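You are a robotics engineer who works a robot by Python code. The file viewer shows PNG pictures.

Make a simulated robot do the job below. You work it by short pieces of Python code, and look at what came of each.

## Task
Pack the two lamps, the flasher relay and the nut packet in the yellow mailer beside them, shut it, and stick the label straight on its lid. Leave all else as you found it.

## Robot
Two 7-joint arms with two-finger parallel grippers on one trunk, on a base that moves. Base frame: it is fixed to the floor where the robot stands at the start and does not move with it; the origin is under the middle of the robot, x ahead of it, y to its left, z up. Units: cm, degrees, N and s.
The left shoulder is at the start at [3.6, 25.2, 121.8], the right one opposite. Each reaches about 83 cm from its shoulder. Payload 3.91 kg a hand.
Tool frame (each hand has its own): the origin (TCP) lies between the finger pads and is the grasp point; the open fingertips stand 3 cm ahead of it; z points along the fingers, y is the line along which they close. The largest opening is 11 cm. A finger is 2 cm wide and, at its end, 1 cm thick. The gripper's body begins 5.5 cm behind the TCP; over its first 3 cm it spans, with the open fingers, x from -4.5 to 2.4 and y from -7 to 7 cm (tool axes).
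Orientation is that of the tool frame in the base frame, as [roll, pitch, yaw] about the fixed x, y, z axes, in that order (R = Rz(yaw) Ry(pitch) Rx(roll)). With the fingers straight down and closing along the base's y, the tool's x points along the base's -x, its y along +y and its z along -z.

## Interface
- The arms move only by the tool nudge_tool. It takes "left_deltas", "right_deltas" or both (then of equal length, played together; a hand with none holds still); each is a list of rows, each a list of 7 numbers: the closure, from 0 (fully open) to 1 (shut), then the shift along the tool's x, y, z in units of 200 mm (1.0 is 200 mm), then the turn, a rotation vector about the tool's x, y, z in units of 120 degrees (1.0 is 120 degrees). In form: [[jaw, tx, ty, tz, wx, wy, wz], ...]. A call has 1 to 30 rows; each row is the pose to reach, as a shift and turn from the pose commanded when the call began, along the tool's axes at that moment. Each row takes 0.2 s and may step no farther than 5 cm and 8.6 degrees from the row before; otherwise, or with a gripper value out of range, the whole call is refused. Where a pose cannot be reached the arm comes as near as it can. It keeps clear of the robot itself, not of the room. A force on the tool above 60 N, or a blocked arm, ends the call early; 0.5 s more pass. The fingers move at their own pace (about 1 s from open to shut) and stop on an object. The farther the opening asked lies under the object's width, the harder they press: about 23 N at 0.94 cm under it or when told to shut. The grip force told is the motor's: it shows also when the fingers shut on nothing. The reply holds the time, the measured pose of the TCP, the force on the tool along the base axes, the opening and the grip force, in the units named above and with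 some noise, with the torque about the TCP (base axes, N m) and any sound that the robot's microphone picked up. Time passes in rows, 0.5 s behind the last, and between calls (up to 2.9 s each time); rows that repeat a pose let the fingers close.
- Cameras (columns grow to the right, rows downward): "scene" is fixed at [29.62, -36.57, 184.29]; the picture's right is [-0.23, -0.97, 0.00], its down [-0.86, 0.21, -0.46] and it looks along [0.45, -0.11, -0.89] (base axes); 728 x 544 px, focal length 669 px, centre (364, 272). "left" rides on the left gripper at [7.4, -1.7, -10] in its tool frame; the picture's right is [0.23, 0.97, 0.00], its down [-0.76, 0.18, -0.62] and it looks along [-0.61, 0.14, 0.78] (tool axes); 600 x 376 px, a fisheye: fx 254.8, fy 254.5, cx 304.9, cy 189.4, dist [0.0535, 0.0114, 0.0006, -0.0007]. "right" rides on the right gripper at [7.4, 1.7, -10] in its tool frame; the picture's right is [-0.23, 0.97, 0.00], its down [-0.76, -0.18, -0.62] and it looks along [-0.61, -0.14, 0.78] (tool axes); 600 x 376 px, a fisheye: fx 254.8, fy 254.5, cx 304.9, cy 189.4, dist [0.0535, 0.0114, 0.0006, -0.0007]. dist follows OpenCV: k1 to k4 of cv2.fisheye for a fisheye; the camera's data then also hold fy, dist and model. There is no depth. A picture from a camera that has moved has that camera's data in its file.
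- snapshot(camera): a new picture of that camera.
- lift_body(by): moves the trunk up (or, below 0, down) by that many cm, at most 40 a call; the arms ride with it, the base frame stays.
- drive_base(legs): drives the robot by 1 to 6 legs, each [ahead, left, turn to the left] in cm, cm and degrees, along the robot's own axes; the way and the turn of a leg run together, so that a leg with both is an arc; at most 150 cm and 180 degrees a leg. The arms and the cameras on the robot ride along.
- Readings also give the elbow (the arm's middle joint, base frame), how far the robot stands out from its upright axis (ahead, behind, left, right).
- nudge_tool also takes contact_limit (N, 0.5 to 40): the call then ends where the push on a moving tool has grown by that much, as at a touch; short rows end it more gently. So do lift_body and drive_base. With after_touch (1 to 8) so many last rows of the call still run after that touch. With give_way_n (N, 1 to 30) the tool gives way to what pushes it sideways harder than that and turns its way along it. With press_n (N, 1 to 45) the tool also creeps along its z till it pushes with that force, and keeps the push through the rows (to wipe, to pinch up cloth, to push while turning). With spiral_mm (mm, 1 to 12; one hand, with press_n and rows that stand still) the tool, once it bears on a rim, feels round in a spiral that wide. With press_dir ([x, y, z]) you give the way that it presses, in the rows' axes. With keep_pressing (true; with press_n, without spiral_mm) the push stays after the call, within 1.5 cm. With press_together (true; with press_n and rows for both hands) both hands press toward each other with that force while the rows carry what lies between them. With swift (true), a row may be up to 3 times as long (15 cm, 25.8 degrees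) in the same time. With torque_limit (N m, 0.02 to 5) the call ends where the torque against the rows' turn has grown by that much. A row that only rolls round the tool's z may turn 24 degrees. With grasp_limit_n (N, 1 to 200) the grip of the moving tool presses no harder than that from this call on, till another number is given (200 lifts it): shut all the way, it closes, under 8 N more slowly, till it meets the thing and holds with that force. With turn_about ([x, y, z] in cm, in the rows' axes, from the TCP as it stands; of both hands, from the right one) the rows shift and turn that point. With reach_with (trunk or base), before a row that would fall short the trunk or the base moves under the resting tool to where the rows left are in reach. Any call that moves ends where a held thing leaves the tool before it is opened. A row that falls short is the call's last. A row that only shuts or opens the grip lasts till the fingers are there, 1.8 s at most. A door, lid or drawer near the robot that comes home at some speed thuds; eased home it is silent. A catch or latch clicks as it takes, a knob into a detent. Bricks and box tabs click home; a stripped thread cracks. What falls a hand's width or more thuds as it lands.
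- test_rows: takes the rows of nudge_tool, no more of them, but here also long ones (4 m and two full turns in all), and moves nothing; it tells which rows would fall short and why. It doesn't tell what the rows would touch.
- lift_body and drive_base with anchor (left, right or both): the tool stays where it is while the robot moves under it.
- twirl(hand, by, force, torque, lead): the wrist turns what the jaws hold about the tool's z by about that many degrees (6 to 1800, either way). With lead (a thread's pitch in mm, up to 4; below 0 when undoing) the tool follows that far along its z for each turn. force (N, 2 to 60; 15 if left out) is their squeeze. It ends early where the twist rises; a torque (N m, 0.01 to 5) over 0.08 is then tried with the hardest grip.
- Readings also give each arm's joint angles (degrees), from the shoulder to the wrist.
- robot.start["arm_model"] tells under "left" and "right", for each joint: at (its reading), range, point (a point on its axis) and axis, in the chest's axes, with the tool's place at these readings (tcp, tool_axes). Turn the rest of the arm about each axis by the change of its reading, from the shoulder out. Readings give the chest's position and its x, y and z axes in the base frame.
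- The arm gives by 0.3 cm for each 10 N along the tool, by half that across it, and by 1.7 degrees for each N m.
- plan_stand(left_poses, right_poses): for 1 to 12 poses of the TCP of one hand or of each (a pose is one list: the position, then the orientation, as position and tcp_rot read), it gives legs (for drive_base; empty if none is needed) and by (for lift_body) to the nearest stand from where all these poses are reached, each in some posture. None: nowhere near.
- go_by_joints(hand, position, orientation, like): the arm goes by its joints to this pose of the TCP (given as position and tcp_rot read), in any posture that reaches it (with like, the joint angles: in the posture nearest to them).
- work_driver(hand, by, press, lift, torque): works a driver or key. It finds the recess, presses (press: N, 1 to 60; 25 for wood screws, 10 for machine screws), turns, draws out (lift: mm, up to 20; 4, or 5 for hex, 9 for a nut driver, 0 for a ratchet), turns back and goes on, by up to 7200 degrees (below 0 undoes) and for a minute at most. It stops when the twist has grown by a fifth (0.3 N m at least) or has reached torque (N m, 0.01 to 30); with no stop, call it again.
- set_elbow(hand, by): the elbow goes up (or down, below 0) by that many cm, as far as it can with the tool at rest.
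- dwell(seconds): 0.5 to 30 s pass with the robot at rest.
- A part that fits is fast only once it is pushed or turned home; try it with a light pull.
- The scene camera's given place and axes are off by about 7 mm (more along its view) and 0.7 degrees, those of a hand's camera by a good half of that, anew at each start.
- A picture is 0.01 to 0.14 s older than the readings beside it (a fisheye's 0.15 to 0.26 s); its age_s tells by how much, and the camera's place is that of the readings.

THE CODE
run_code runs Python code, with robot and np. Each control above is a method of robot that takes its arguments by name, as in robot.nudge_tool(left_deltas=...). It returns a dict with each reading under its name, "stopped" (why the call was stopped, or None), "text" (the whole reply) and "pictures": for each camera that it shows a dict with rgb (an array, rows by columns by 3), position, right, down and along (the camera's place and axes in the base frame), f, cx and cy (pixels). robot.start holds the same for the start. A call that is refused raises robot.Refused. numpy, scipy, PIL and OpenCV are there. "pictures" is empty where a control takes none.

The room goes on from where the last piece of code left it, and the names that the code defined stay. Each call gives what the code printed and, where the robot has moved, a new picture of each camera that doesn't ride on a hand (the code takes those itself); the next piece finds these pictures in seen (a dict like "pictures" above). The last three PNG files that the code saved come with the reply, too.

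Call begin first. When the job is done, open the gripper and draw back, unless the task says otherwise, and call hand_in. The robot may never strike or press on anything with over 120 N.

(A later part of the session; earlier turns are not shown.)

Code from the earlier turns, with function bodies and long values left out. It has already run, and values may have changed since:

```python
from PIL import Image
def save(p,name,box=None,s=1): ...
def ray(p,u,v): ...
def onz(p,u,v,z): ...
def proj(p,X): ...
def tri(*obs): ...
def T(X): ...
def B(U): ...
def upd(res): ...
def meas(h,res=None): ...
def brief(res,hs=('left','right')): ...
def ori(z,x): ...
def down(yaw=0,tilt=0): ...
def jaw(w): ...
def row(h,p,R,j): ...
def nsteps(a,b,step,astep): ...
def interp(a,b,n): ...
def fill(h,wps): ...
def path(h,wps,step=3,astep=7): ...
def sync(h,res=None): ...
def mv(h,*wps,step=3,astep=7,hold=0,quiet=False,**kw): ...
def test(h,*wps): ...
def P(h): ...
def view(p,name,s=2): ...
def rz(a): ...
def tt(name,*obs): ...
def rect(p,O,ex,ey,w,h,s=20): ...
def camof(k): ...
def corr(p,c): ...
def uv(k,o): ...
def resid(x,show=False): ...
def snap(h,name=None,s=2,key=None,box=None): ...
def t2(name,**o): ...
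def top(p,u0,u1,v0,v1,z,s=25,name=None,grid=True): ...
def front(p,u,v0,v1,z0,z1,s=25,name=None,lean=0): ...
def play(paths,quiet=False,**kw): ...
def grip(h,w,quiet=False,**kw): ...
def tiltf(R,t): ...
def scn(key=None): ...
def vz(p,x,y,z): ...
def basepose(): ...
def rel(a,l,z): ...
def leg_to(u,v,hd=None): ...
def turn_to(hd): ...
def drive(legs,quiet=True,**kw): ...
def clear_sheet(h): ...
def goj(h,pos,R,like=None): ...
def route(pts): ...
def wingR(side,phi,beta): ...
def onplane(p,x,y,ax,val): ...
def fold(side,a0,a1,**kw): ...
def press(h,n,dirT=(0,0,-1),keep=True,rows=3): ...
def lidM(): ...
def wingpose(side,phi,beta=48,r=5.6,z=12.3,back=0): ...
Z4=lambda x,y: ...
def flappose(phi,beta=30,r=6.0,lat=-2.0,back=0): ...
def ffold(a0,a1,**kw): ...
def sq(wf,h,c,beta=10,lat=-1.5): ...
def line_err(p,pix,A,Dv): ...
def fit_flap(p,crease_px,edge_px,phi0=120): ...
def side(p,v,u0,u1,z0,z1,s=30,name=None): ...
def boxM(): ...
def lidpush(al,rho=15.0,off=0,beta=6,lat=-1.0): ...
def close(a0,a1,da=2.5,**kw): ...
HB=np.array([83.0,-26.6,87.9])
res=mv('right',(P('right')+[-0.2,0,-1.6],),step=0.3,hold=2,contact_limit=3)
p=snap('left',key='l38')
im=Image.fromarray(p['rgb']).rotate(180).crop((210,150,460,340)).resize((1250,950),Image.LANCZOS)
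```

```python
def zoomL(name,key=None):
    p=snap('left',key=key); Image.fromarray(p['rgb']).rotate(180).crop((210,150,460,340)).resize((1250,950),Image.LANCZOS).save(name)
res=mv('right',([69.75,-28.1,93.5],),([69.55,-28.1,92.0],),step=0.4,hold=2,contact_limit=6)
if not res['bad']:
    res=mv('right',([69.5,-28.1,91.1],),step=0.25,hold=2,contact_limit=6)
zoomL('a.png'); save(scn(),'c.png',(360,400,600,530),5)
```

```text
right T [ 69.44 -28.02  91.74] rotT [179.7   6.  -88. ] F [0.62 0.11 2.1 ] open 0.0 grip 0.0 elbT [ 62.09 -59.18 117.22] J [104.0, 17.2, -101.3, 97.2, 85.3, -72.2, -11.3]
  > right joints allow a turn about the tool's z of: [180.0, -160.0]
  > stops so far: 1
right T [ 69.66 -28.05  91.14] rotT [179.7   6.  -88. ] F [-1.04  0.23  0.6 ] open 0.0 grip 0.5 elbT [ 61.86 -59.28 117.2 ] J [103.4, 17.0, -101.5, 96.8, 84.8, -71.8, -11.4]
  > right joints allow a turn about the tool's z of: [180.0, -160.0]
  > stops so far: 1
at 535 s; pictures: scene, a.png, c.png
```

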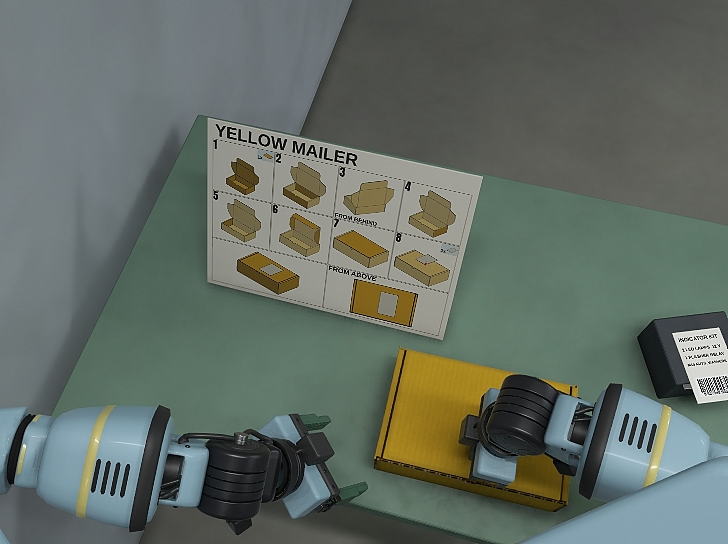

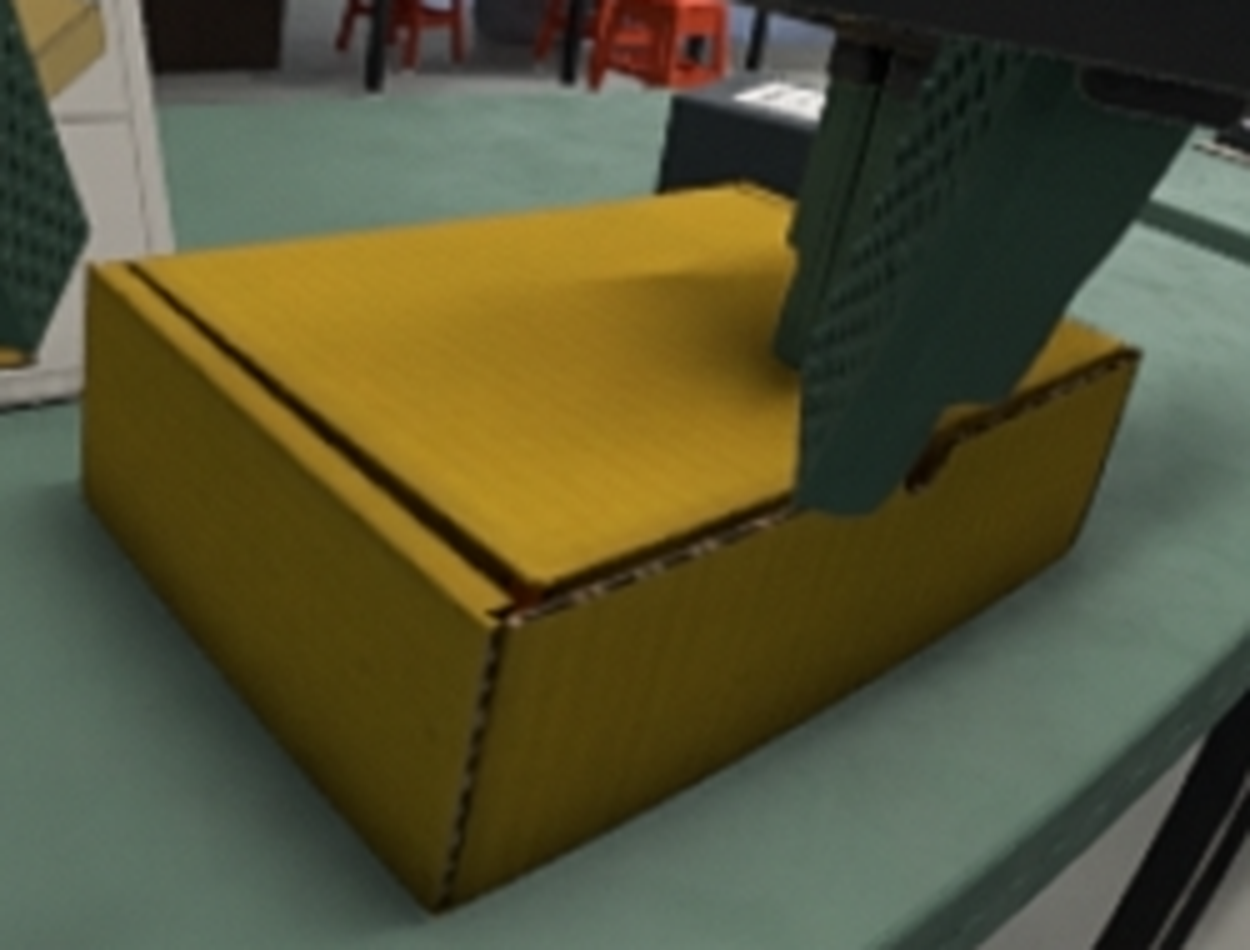

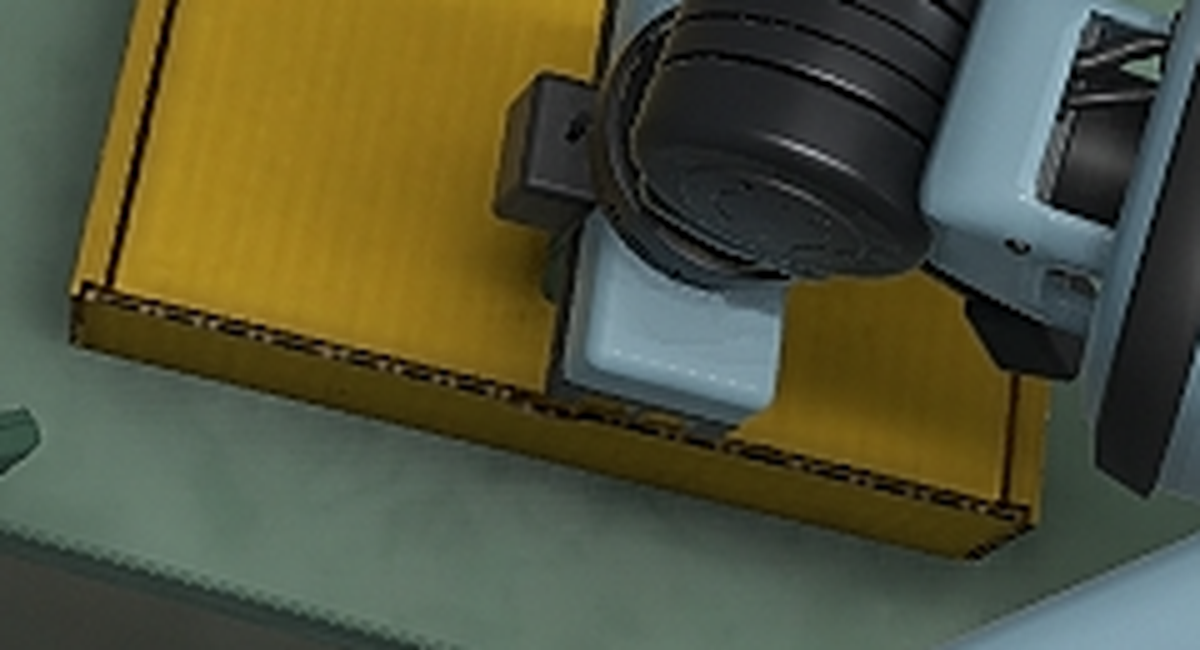

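```python
res=mv('right',([69.55,-28.1,90.2],),step=0.15,hold=2,contact_limit=6)
zoomL('a.png')
res=mv('right',([69.55,-28.1,91.6],),step=0.3,hold=3)
zoomL('b.png')
```

```text
right T [ 69.52 -28.07  90.42] rotT [179.8   6.  -88. ] F [ 1.   -0.37  4.6 ] open 0.0 grip 0.0 elbT [ 61.97 -58.96 116.38] J [102.5, 17.0, -101.9, 96.5, 83.8, -71.3, -11.5]
  > right joints allow a turn about the tool's z of: [180.0, -160.0]
  > stops so far: 1
right T [ 69.5  -28.08  91.53] rotT [179.8   6.  -88. ] F [0.73 0.74 0.1 ] open 0.0 grip 0.0 elbT [ 61.78 -59.42 117.18] J [103.5, 17.3, -101.0, 97.2, 84.8, -72.4, -11.3]
  > right joints allow a turn about the tool's z of: [180.0, -160.0]
  > stops so far: 1
at 538 s; pictures: scene, a.png, b.png
```

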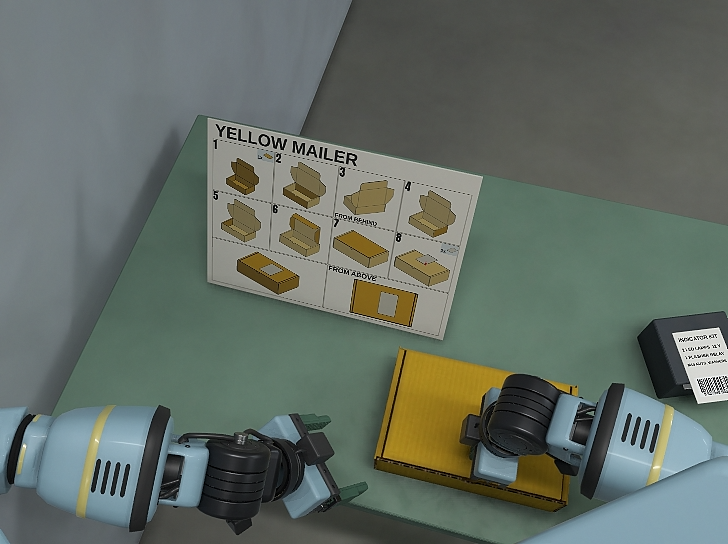

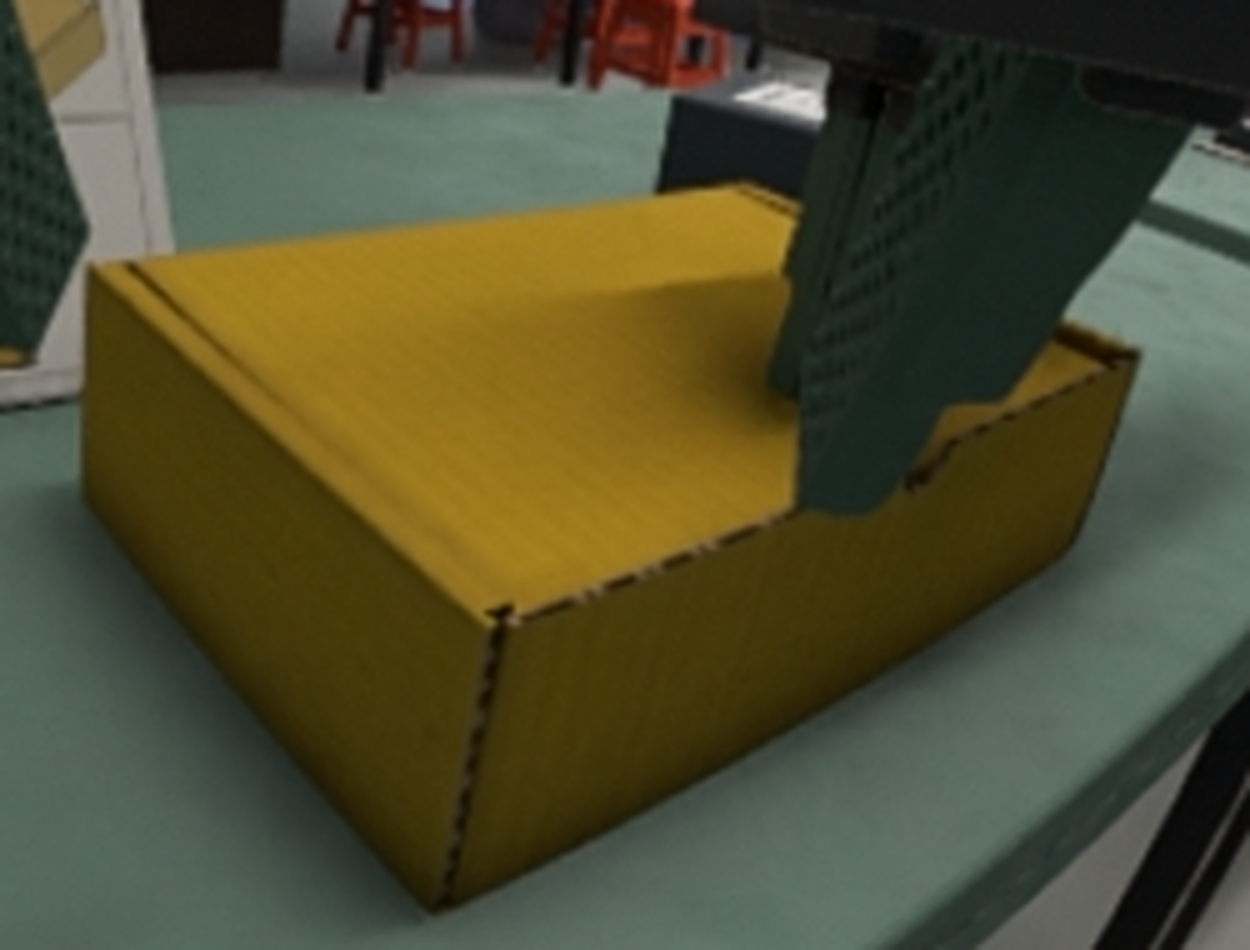

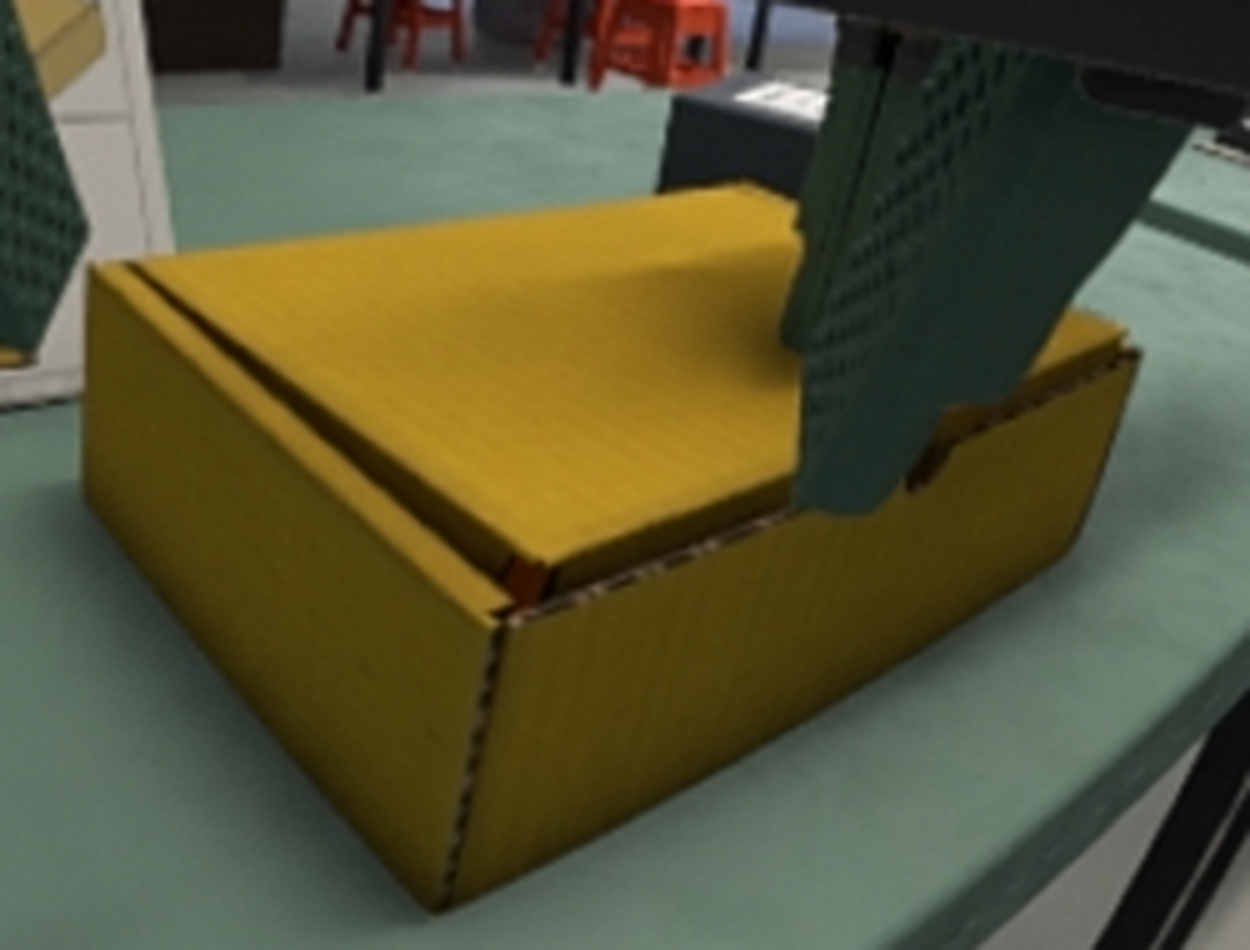

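```python
res=mv('right',([69.5,-28.1,90.5],),step=0.3,hold=1,quiet=True)
res=mv('right',([69.5,-28.1,89.6],),step=0.12,hold=4,contact_limit=12)
print(res['text'])
zoomL('a.png')
```

```text
right OFF by 0.8 0.0
right T [ 69.37 -28.08  90.39] rotT [179.8   6.  -88. ] F [ 0.16 -0.71  2.5 ] open 0.0 grip 0.1 elbT [ 61.86 -59.14 116.3 ] J [102.1, 17.1, -101.4, 96.6, 83.6, -71.7, -11.4]
STOPPED: stopped in row 7 (right hand): the force on the tool changed by as much as was asked; the commanded pose now lies on the row's line, as far along as the tool got
  > right joints allow a turn about the tool's z of: [200.0, -160.0]
  > stops so far: 1
  > stopped in row 7 (right hand): the force on the tool changed by as much as was asked; the commanded pose now lies on the row's line, as far along as the tool got
t: 541.3
left_position: [50.26, -37.47, 96.8]
left_tcp_rot: [-179.9, 35.2, 106.6]
left_contact_force: [0.9, -0.3, 0.4]
left_wrist_torque: [-0.04, 0.03, 0.03]
left_opening: 9.0
left_grip_force: 0.0
left_joint angles: [116.4, 65.0, -119.0, 143.1, 47.7, -47.3, 48.0]
left_elbow: [53.34, 1.91, 121.44]
right_position: [47.47, -57.86, 90.39]
right_tcp_rot: [179.8, 6.0, -116.6]
right_contact_force: [-0.2, -0.7, 2.5]
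right_wrist_torque: [-0.01, -0.02, -0.02]
right_opening: 0.0
right_grip_force: 0.1
right_joint angles: [102.1, 17.1, -101.4, 96.6, 83.6, -71.7, -11.4]
right_elbow: [26.0, -81.53, 116.3]
right joints allow a turn about the tool's z of: [200.0, -160.0]
trunk travel left (down, up): [-46.2, 5.2]
robot x, y, heading: [9.63, -35.43, -28.6]
stands out: [49.7, 28.0, 61.2, 38.5]
chest position: [11.38, -36.9, 121.23]
chest axes: [[0.8318, -0.4539, -0.3196], [0.479, 0.8778, 0.0], [0.2806, -0.1531, 0.9475]]
stops so far: 1
stopped in row 7 (right hand): the force on the tool changed by as much as was asked; the commanded pose now lies on the row's line, as far along as the tool got
at 541 s; pictures: scene, a.png
```

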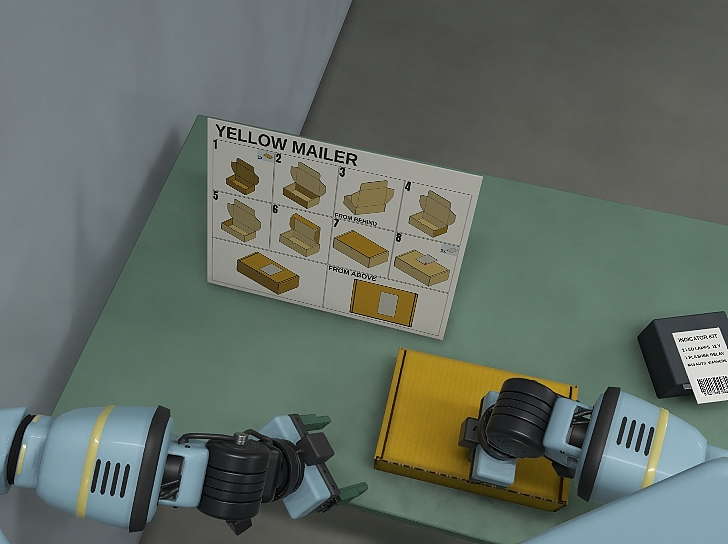

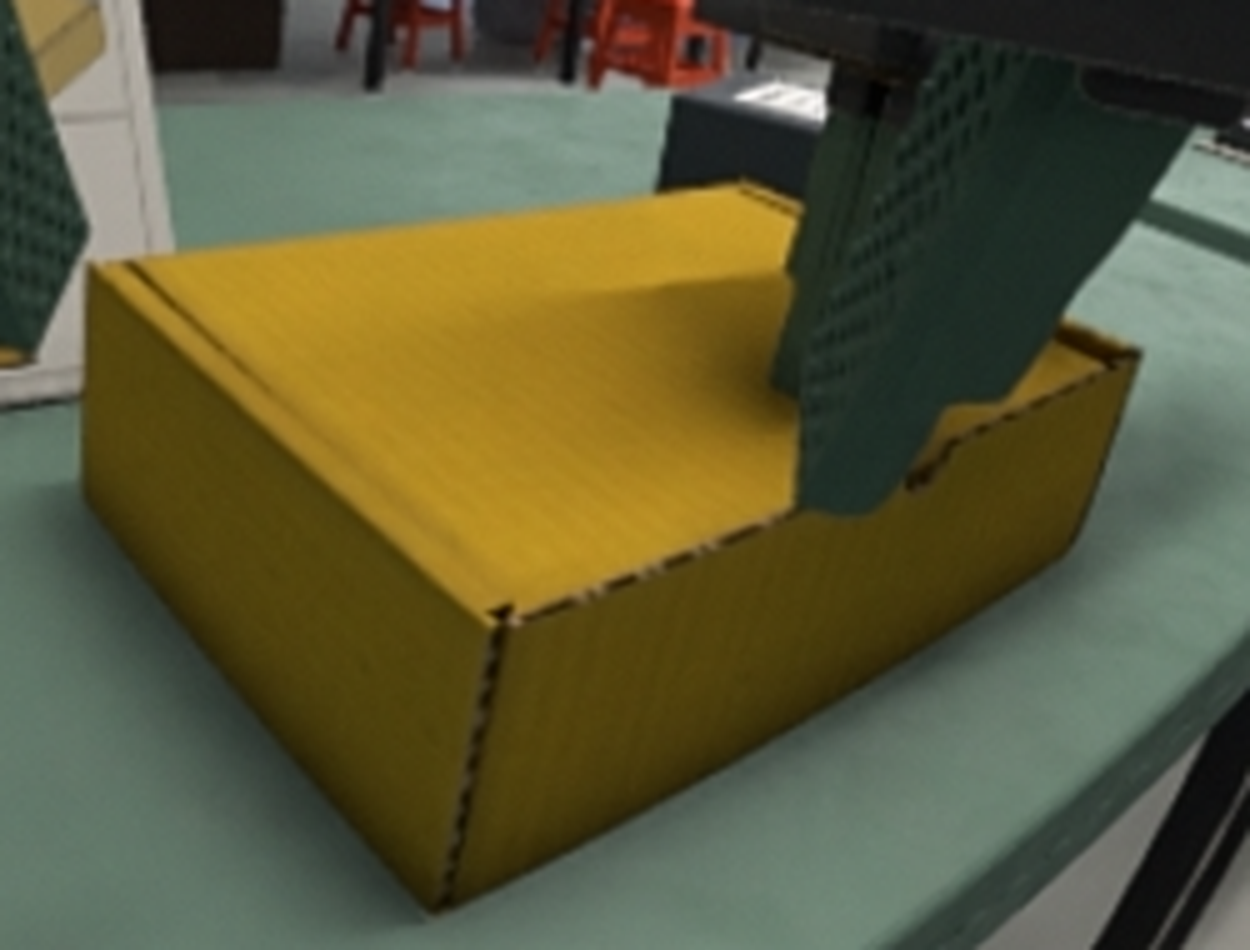

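```python
res=mv('right',([69.5,-28.1,92.5],),step=0.3,hold=2)
zoomL('a.png')
res=mv('right',([69.9,-28.1,94.5],),step=0.4,hold=2)
zoomL('b.png')
```

```text
right T [ 69.61 -28.13  92.56] rotT [179.7   6.  -88. ] F [ 0.06 -0.53  0.3 ] open 0.0 grip 0.1 elbT [ 61.97 -59.49 117.56] J [103.8, 17.5, -99.8, 97.5, 85.3, -73.6, -11.4]
  > right joints allow a turn about the tool's z of: [180.0, -160.0]
  > stops so far: 1
right T [ 69.91 -28.17  94.48] rotT [179.7   6.  -88. ] F [-0.68  0.2   0.1 ] open 0.0 grip 0.1 elbT [ 62.15 -59.36 118.41] J [105.3, 17.8, -98.4, 97.7, 87.0, -75.3, -11.9]
  > right joints allow a turn about the tool's z of: [180.0, -160.0]
  > stops so far: 1
at 545 s; pictures: scene, a.png, b.png
```

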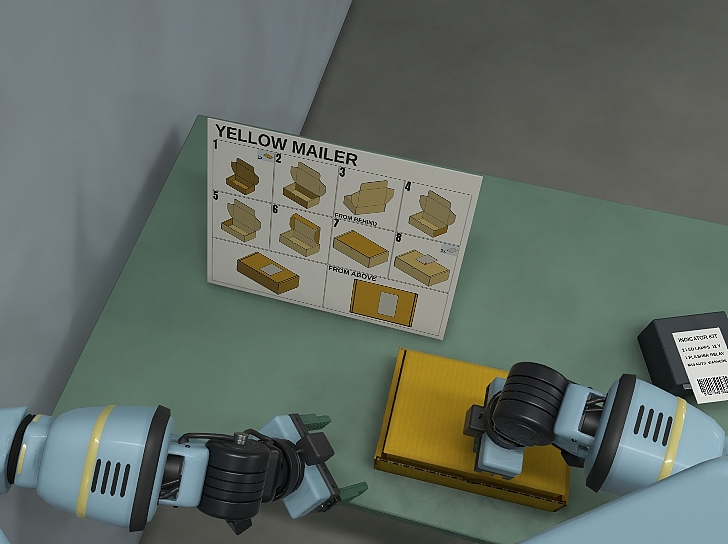

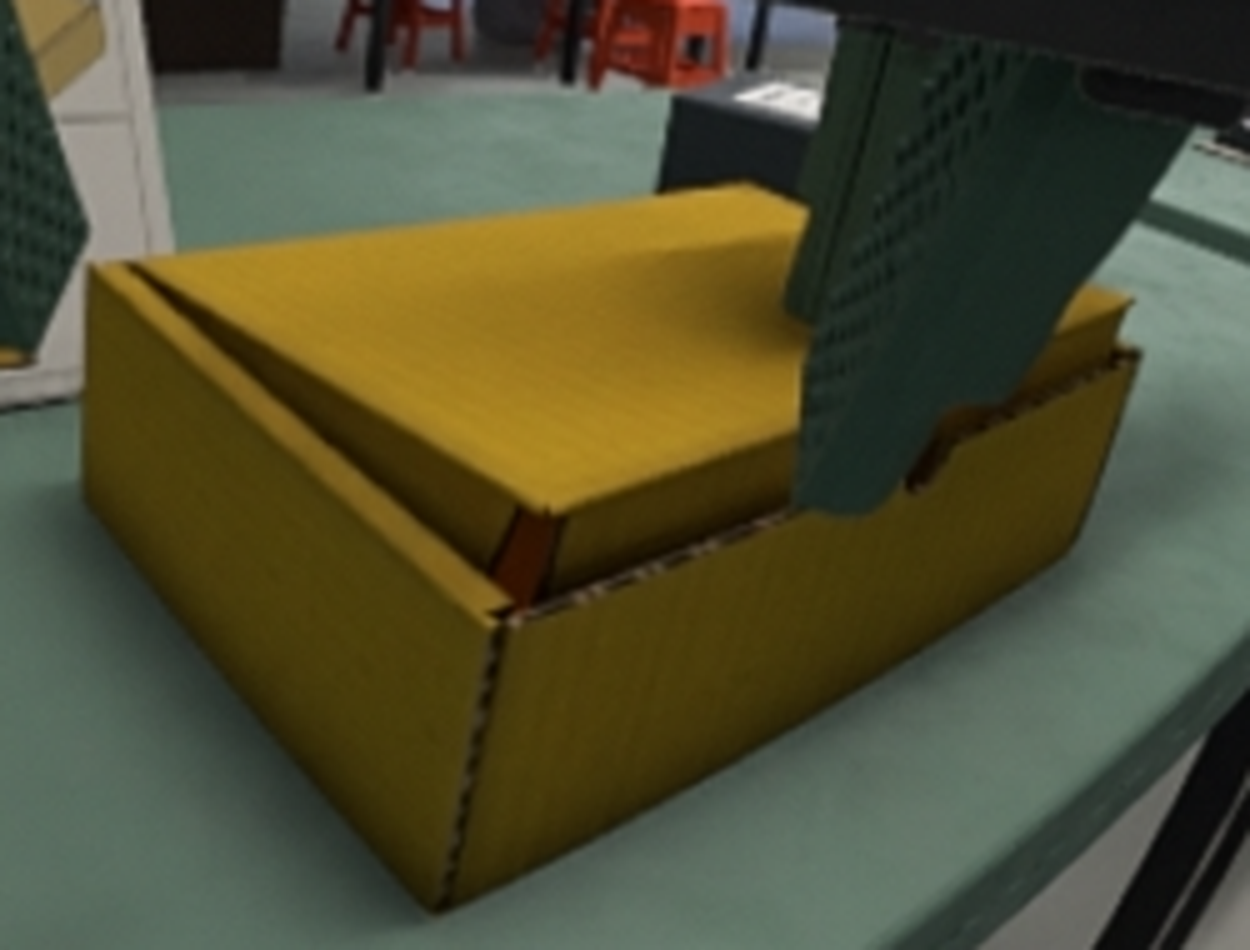

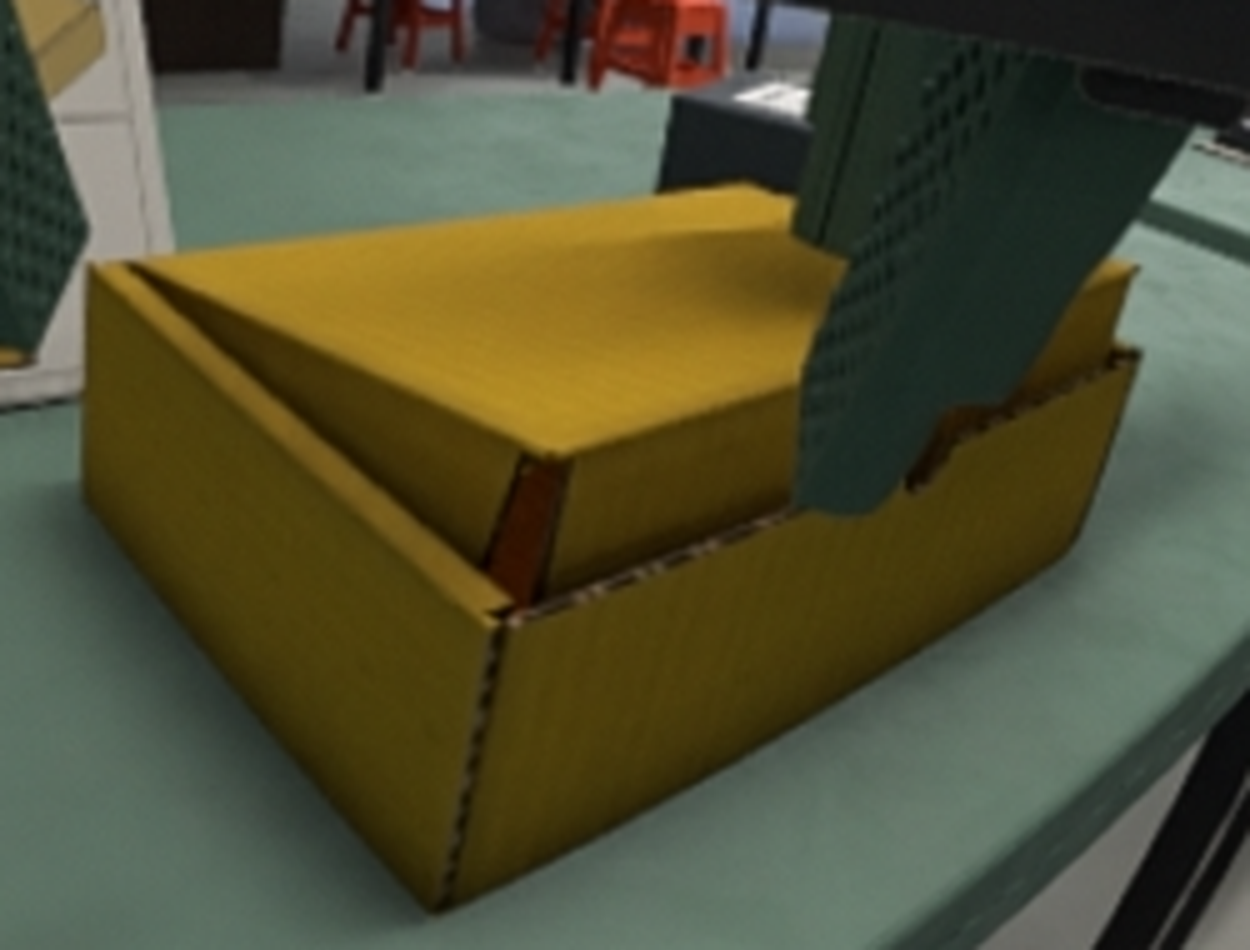

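```python
res=mv('right',([69.5,-28.1,91.5],),step=0.6,quiet=True)
res=mv('right',([69.5,-28.1,90.3],),step=0.2,hold=2,contact_limit=8,quiet=True)
for i in range(2):
    r_=robot.dwell(seconds=25); print(T(r_['right_contact_force']))
res=mv('right',([69.5,-28.1,92.5],),([69.9,-28.1,94.5],),step=0.3,hold=2)
zoomL('b.png')
```

```text
[-0.06  0.53  2.8 ]
[ 0.51 -0.52  2.5 ]
right T [ 69.98 -28.06  94.38] rotT [179.7   6.  -88. ] F [ 0.08  0.27 -0.7 ] open 0.0 grip 0.0 elbT [ 62.04 -59.32 118.25] J [105.3, 17.6, -98.3, 97.6, 87.1, -75.3, -11.8]
  > right joints allow a turn about the tool's z of: [180.0, -160.0]
  > stops so far: 1
at 603 s; pictures: scene, b.png
```

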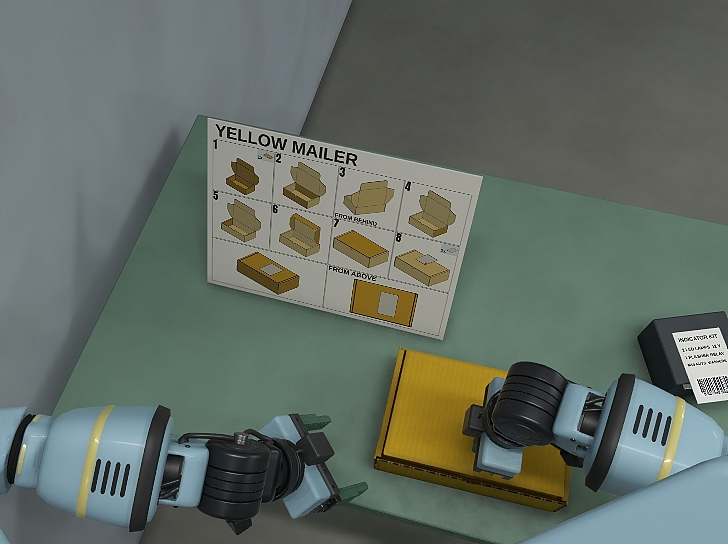

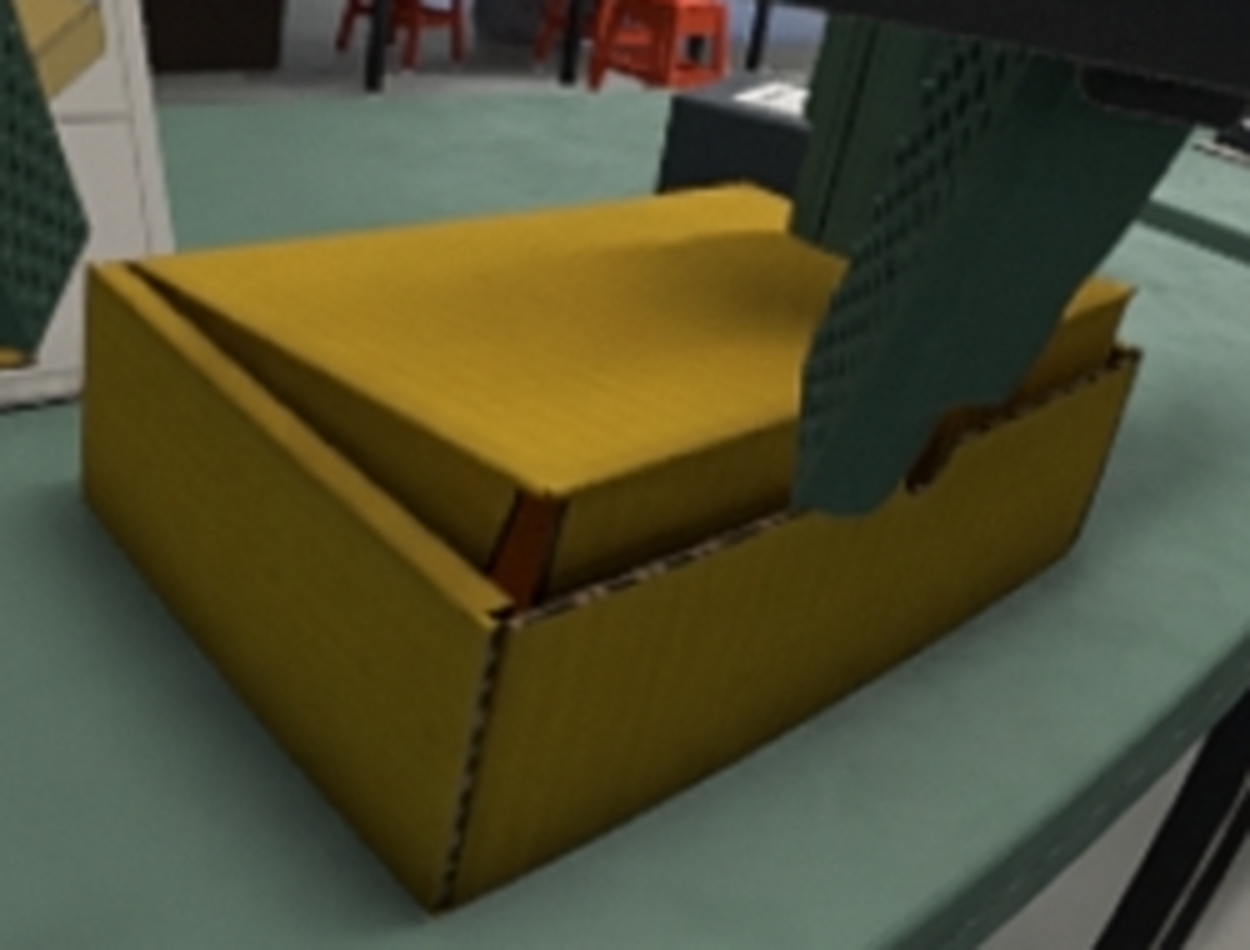

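```python
import time,datetime
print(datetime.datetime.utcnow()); t0=time.time()
res=mv('right',([69.5,-28.1,91.5],),step=0.6,quiet=True)
res=mv('right',([69.5,-28.1,90.3],),step=0.2,hold=2,contact_limit=8,quiet=True)
for i in range(5):
    r_=robot.dwell(seconds=30); print(T(r_['right_contact_force']),round(time.time()-t0))
res=mv('right',([69.5,-28.1,92.5],),([69.9,-28.1,94.5],),step=0.3,hold=2)
zoomL('b.png'); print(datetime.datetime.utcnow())
```

```text
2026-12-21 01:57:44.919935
[-1.34  1.21  3.5 ] 31
[-0.44  1.01  4.1 ] 58
[-1.48 -0.01  4.1 ] 83
[-0.15  0.49  4.1 ] 111
[-0.69  0.65  4.2 ] 136
right T [ 69.89 -28.21  94.36] rotT [179.7   6.  -88.1] F [ 0.5   0.96 -0.1 ] open 0.0 grip 0.1 elbT [ 61.78 -59.45 118.2 ] J [105.0, 17.9, -98.3, 97.8, 86.8, -75.3, -11.8]
  > right joints allow a turn about the tool's z of: [180.0, -160.0]
  > stops so far: 1
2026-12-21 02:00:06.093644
at 759 s; pictures: scene, b.png
```

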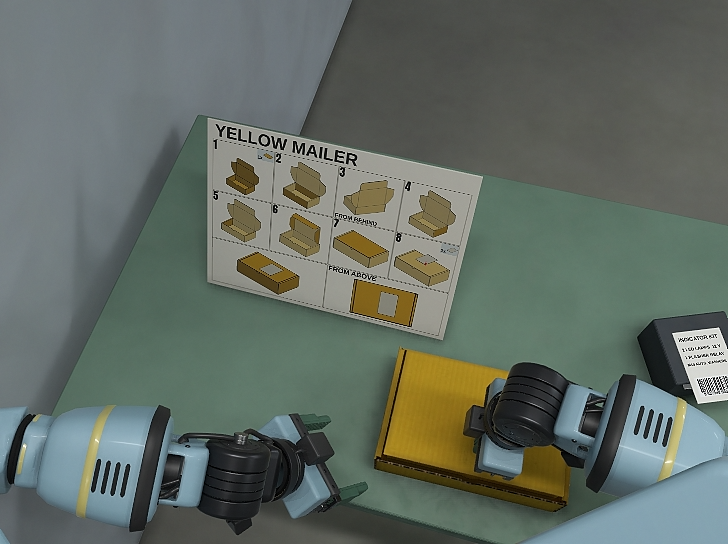

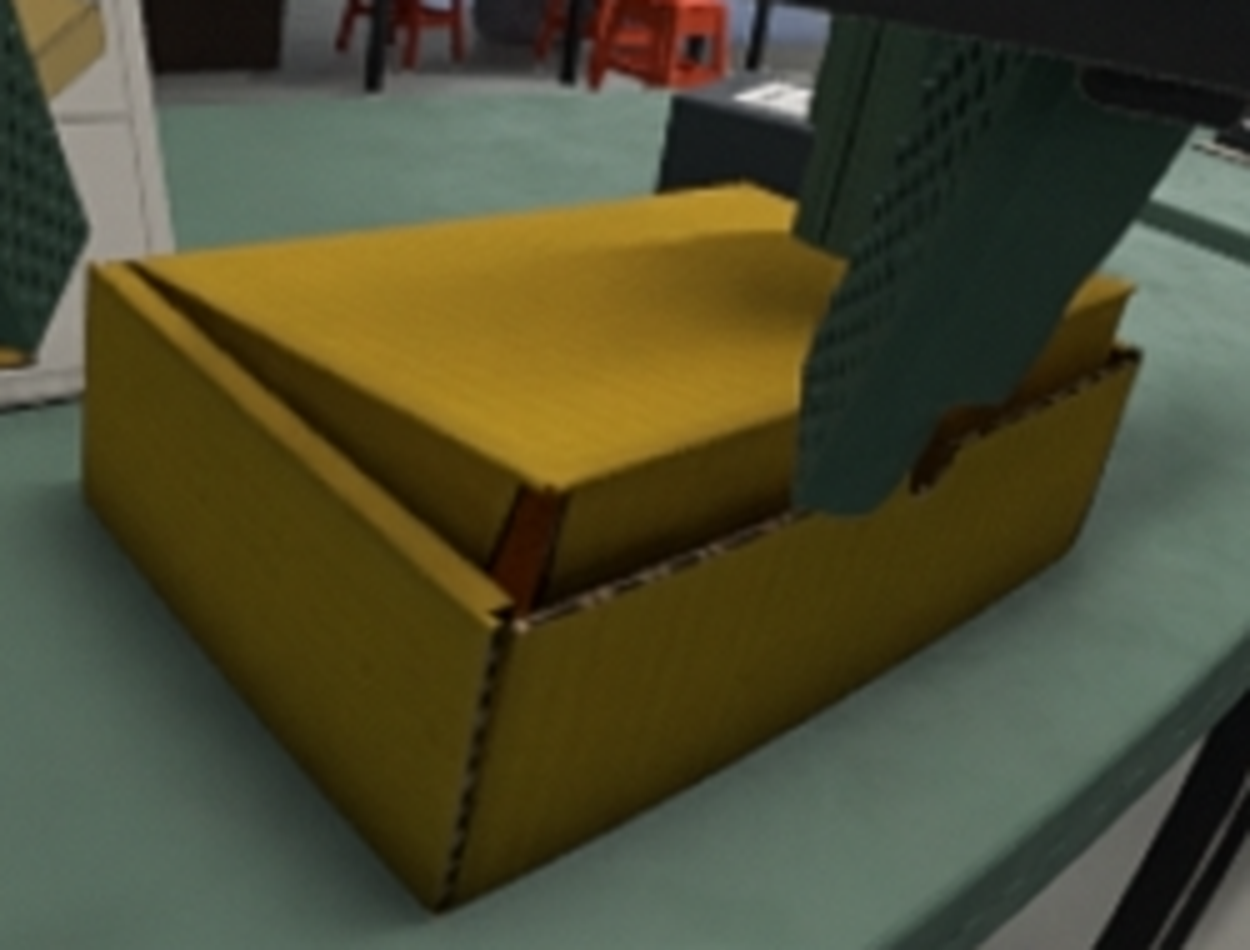

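```python
res=mv('right',([66,-34,102],down(90,15)),([62,-48,104],down(70,35),4),hold=2,quiet=True)
top(scn('s9'),60,90,-48,-6,87.9,s=28,name='c.png')
def fR(th,beta=30):
    """hand along a flap whose outward direction is th degrees above the horizontal toward the robot"""
    t=np.radians(th);b=np.radians(beta);M=boxM();er=np.array([-np.cos(t),0,np.sin(t)]);el=np.array([0,-1.,0])
    return ori(M@(-(np.cos(b)*er+np.sin(b)*el)),M@(np.cos(b)*el-np.sin(b)*er))
def tippose(c,th,w,beta=30):
    R=fR(th,beta); return np.array(c,float)-T(R@np.array([1,w/2,3.0])),R,w
def arcpt(al,rho,lat=0.5):
    a=np.radians(al); return HB+boxM()@np.array([-rho*np.cos(a),lat,rho*np.sin(a)])
print(tippose(arcpt(4.8,18),15,4)[0])
test('right',([60,-38,98],fR(30)),tippose(arcpt(4.8,19),15,4),tippose(arcpt(4.8,17),15,4),tippose(arcpt(35,17),15,4),tippose(arcpt(15,19),0,4),tippose(arcpt(40,16),-15,4))
```

```text
[ 62.61 -27.59  92.14]
right hand would fall short: row 1, 2, 3, 4, 5, 6 (row 1: joint 4 at its end (1 is at the shoulder); short by 9.1 cm and 47.0 degrees; another posture of the arm reaches the last pose; with reach_with the robot looks for a place from which the rows are in reach)
at 762 s; pictures: scene, c.png
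```

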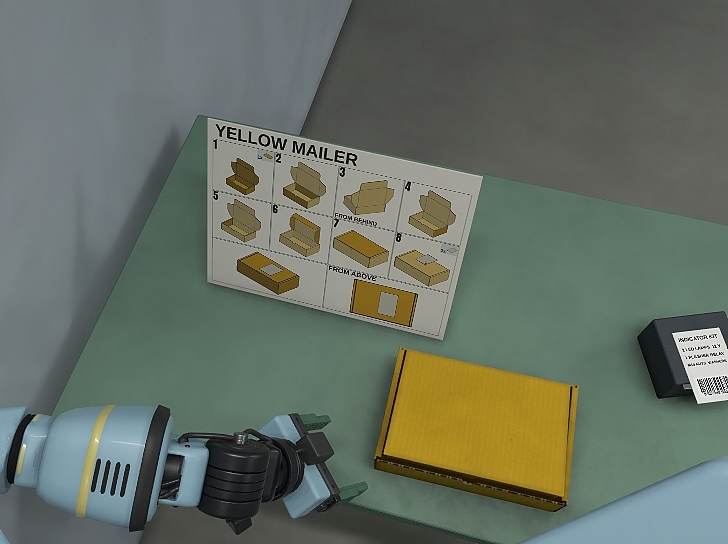

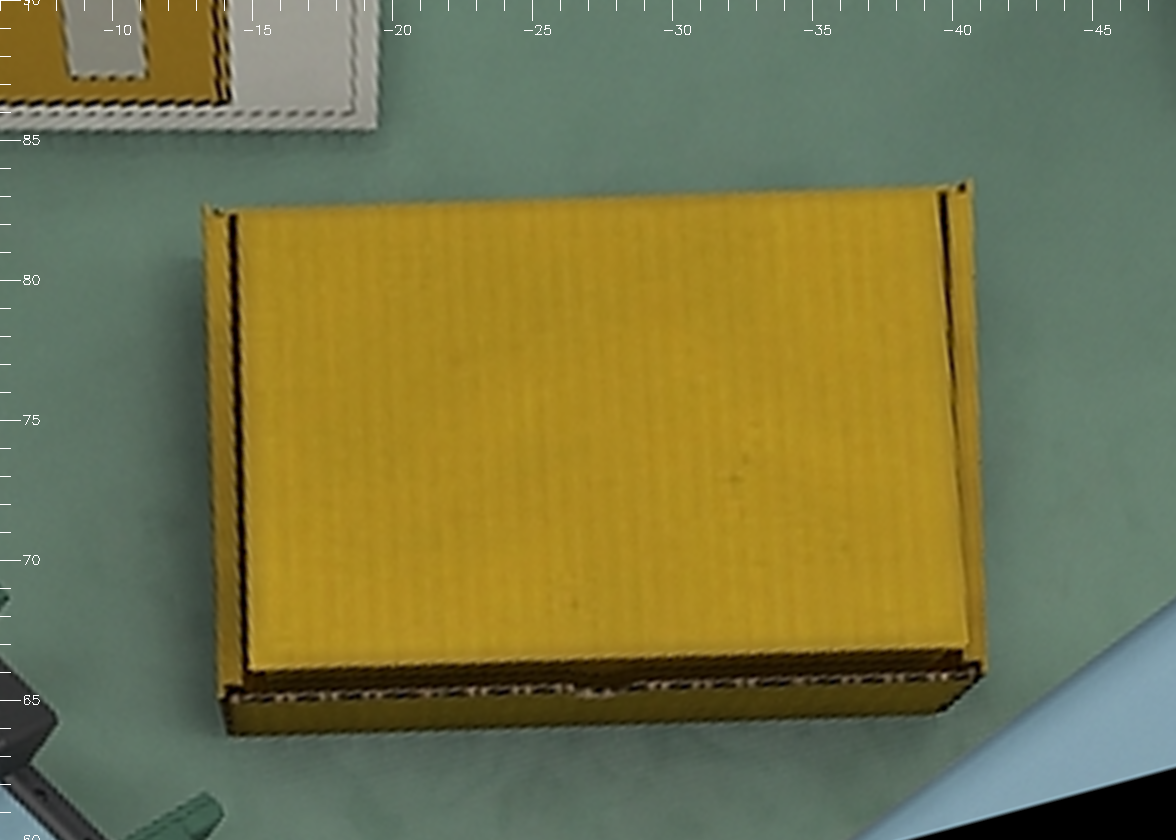

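```python
HB=np.array([82.8,-26.9,87.9]); BY=2.0
res=drive([leg_to(17.5,-26.5)],quiet=False)
test('right',([58,-36,98],fR(30)),tippose(arcpt(4.8,19),15,4),tippose(arcpt(4.8,17),15,4),tippose(arcpt(35,17),15,4),tippose(arcpt(15,19),0,4),tippose(arcpt(40,16),-15,4))
```

```text
left T [53.98 -8.74 96.72] rotT [180.   35.2 135.1] F [ 0.05 -0.09  0.5 ] open 9.0 grip 0.0 elbT [ 38.13  27.29 121.69] J [116.1, 64.9, -119.1, 142.9, 47.5, -47.2, 48.1]
right T [ 53.94 -48.32 104.28] rotT [-179.8   35.2 -109.5] F [-0.1   0.18  0.2 ] open 3.98 grip 0.1 elbT [ 32.71 -83.52 119.97] J [103.0, 75.6, -85.9, 136.1, 95.1, -55.7, -12.1]
  > stops so far: 1
baseT [ 17.49 -26.94] -0.09999999999999787 [42.2, 28.0, 61.1, 63.3]
every row is in reach
at 763 s; pictures: scene
```

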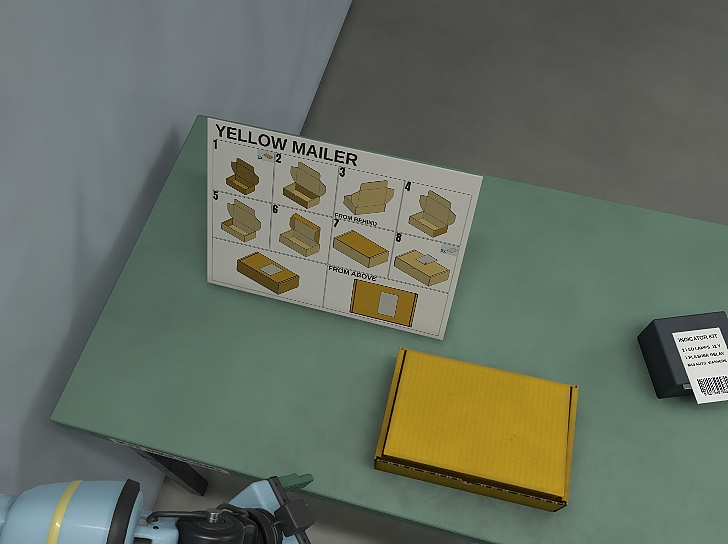

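```python
res=mv('left',([62,-2,97],down(-70,38),11),([67,-3,93],down(-90,42)),hold=1,quiet=True)
res=mv('right',([58,-36,98],fR(30)),tippose(arcpt(4.8,19.5),15,4),step=2,hold=2)
def sideL(name,key=None,v=-14.6):
    p=snap('left',key=key); side(p,v,55,88,80,108,s=30,name=name); return p
sideL('a.png'); snap('right','b.png')
```

```text
right T [ 60.91 -27.69  92.31] rotT [-103.4    7.4  -58.8] F [ 0.26  0.37 -0.2 ] open 3.98 grip 0.1 elbT [ 43.71 -67.93 101.36] J [68.6, 33.5, -95.8, 120.8, -30.8, -57.9, 5.8]
  > right joints allow a turn about the tool's z of: [240.0, -220.0]
  > stops so far: 1
at 769 s; pictures: scene, a.png, b.png
```

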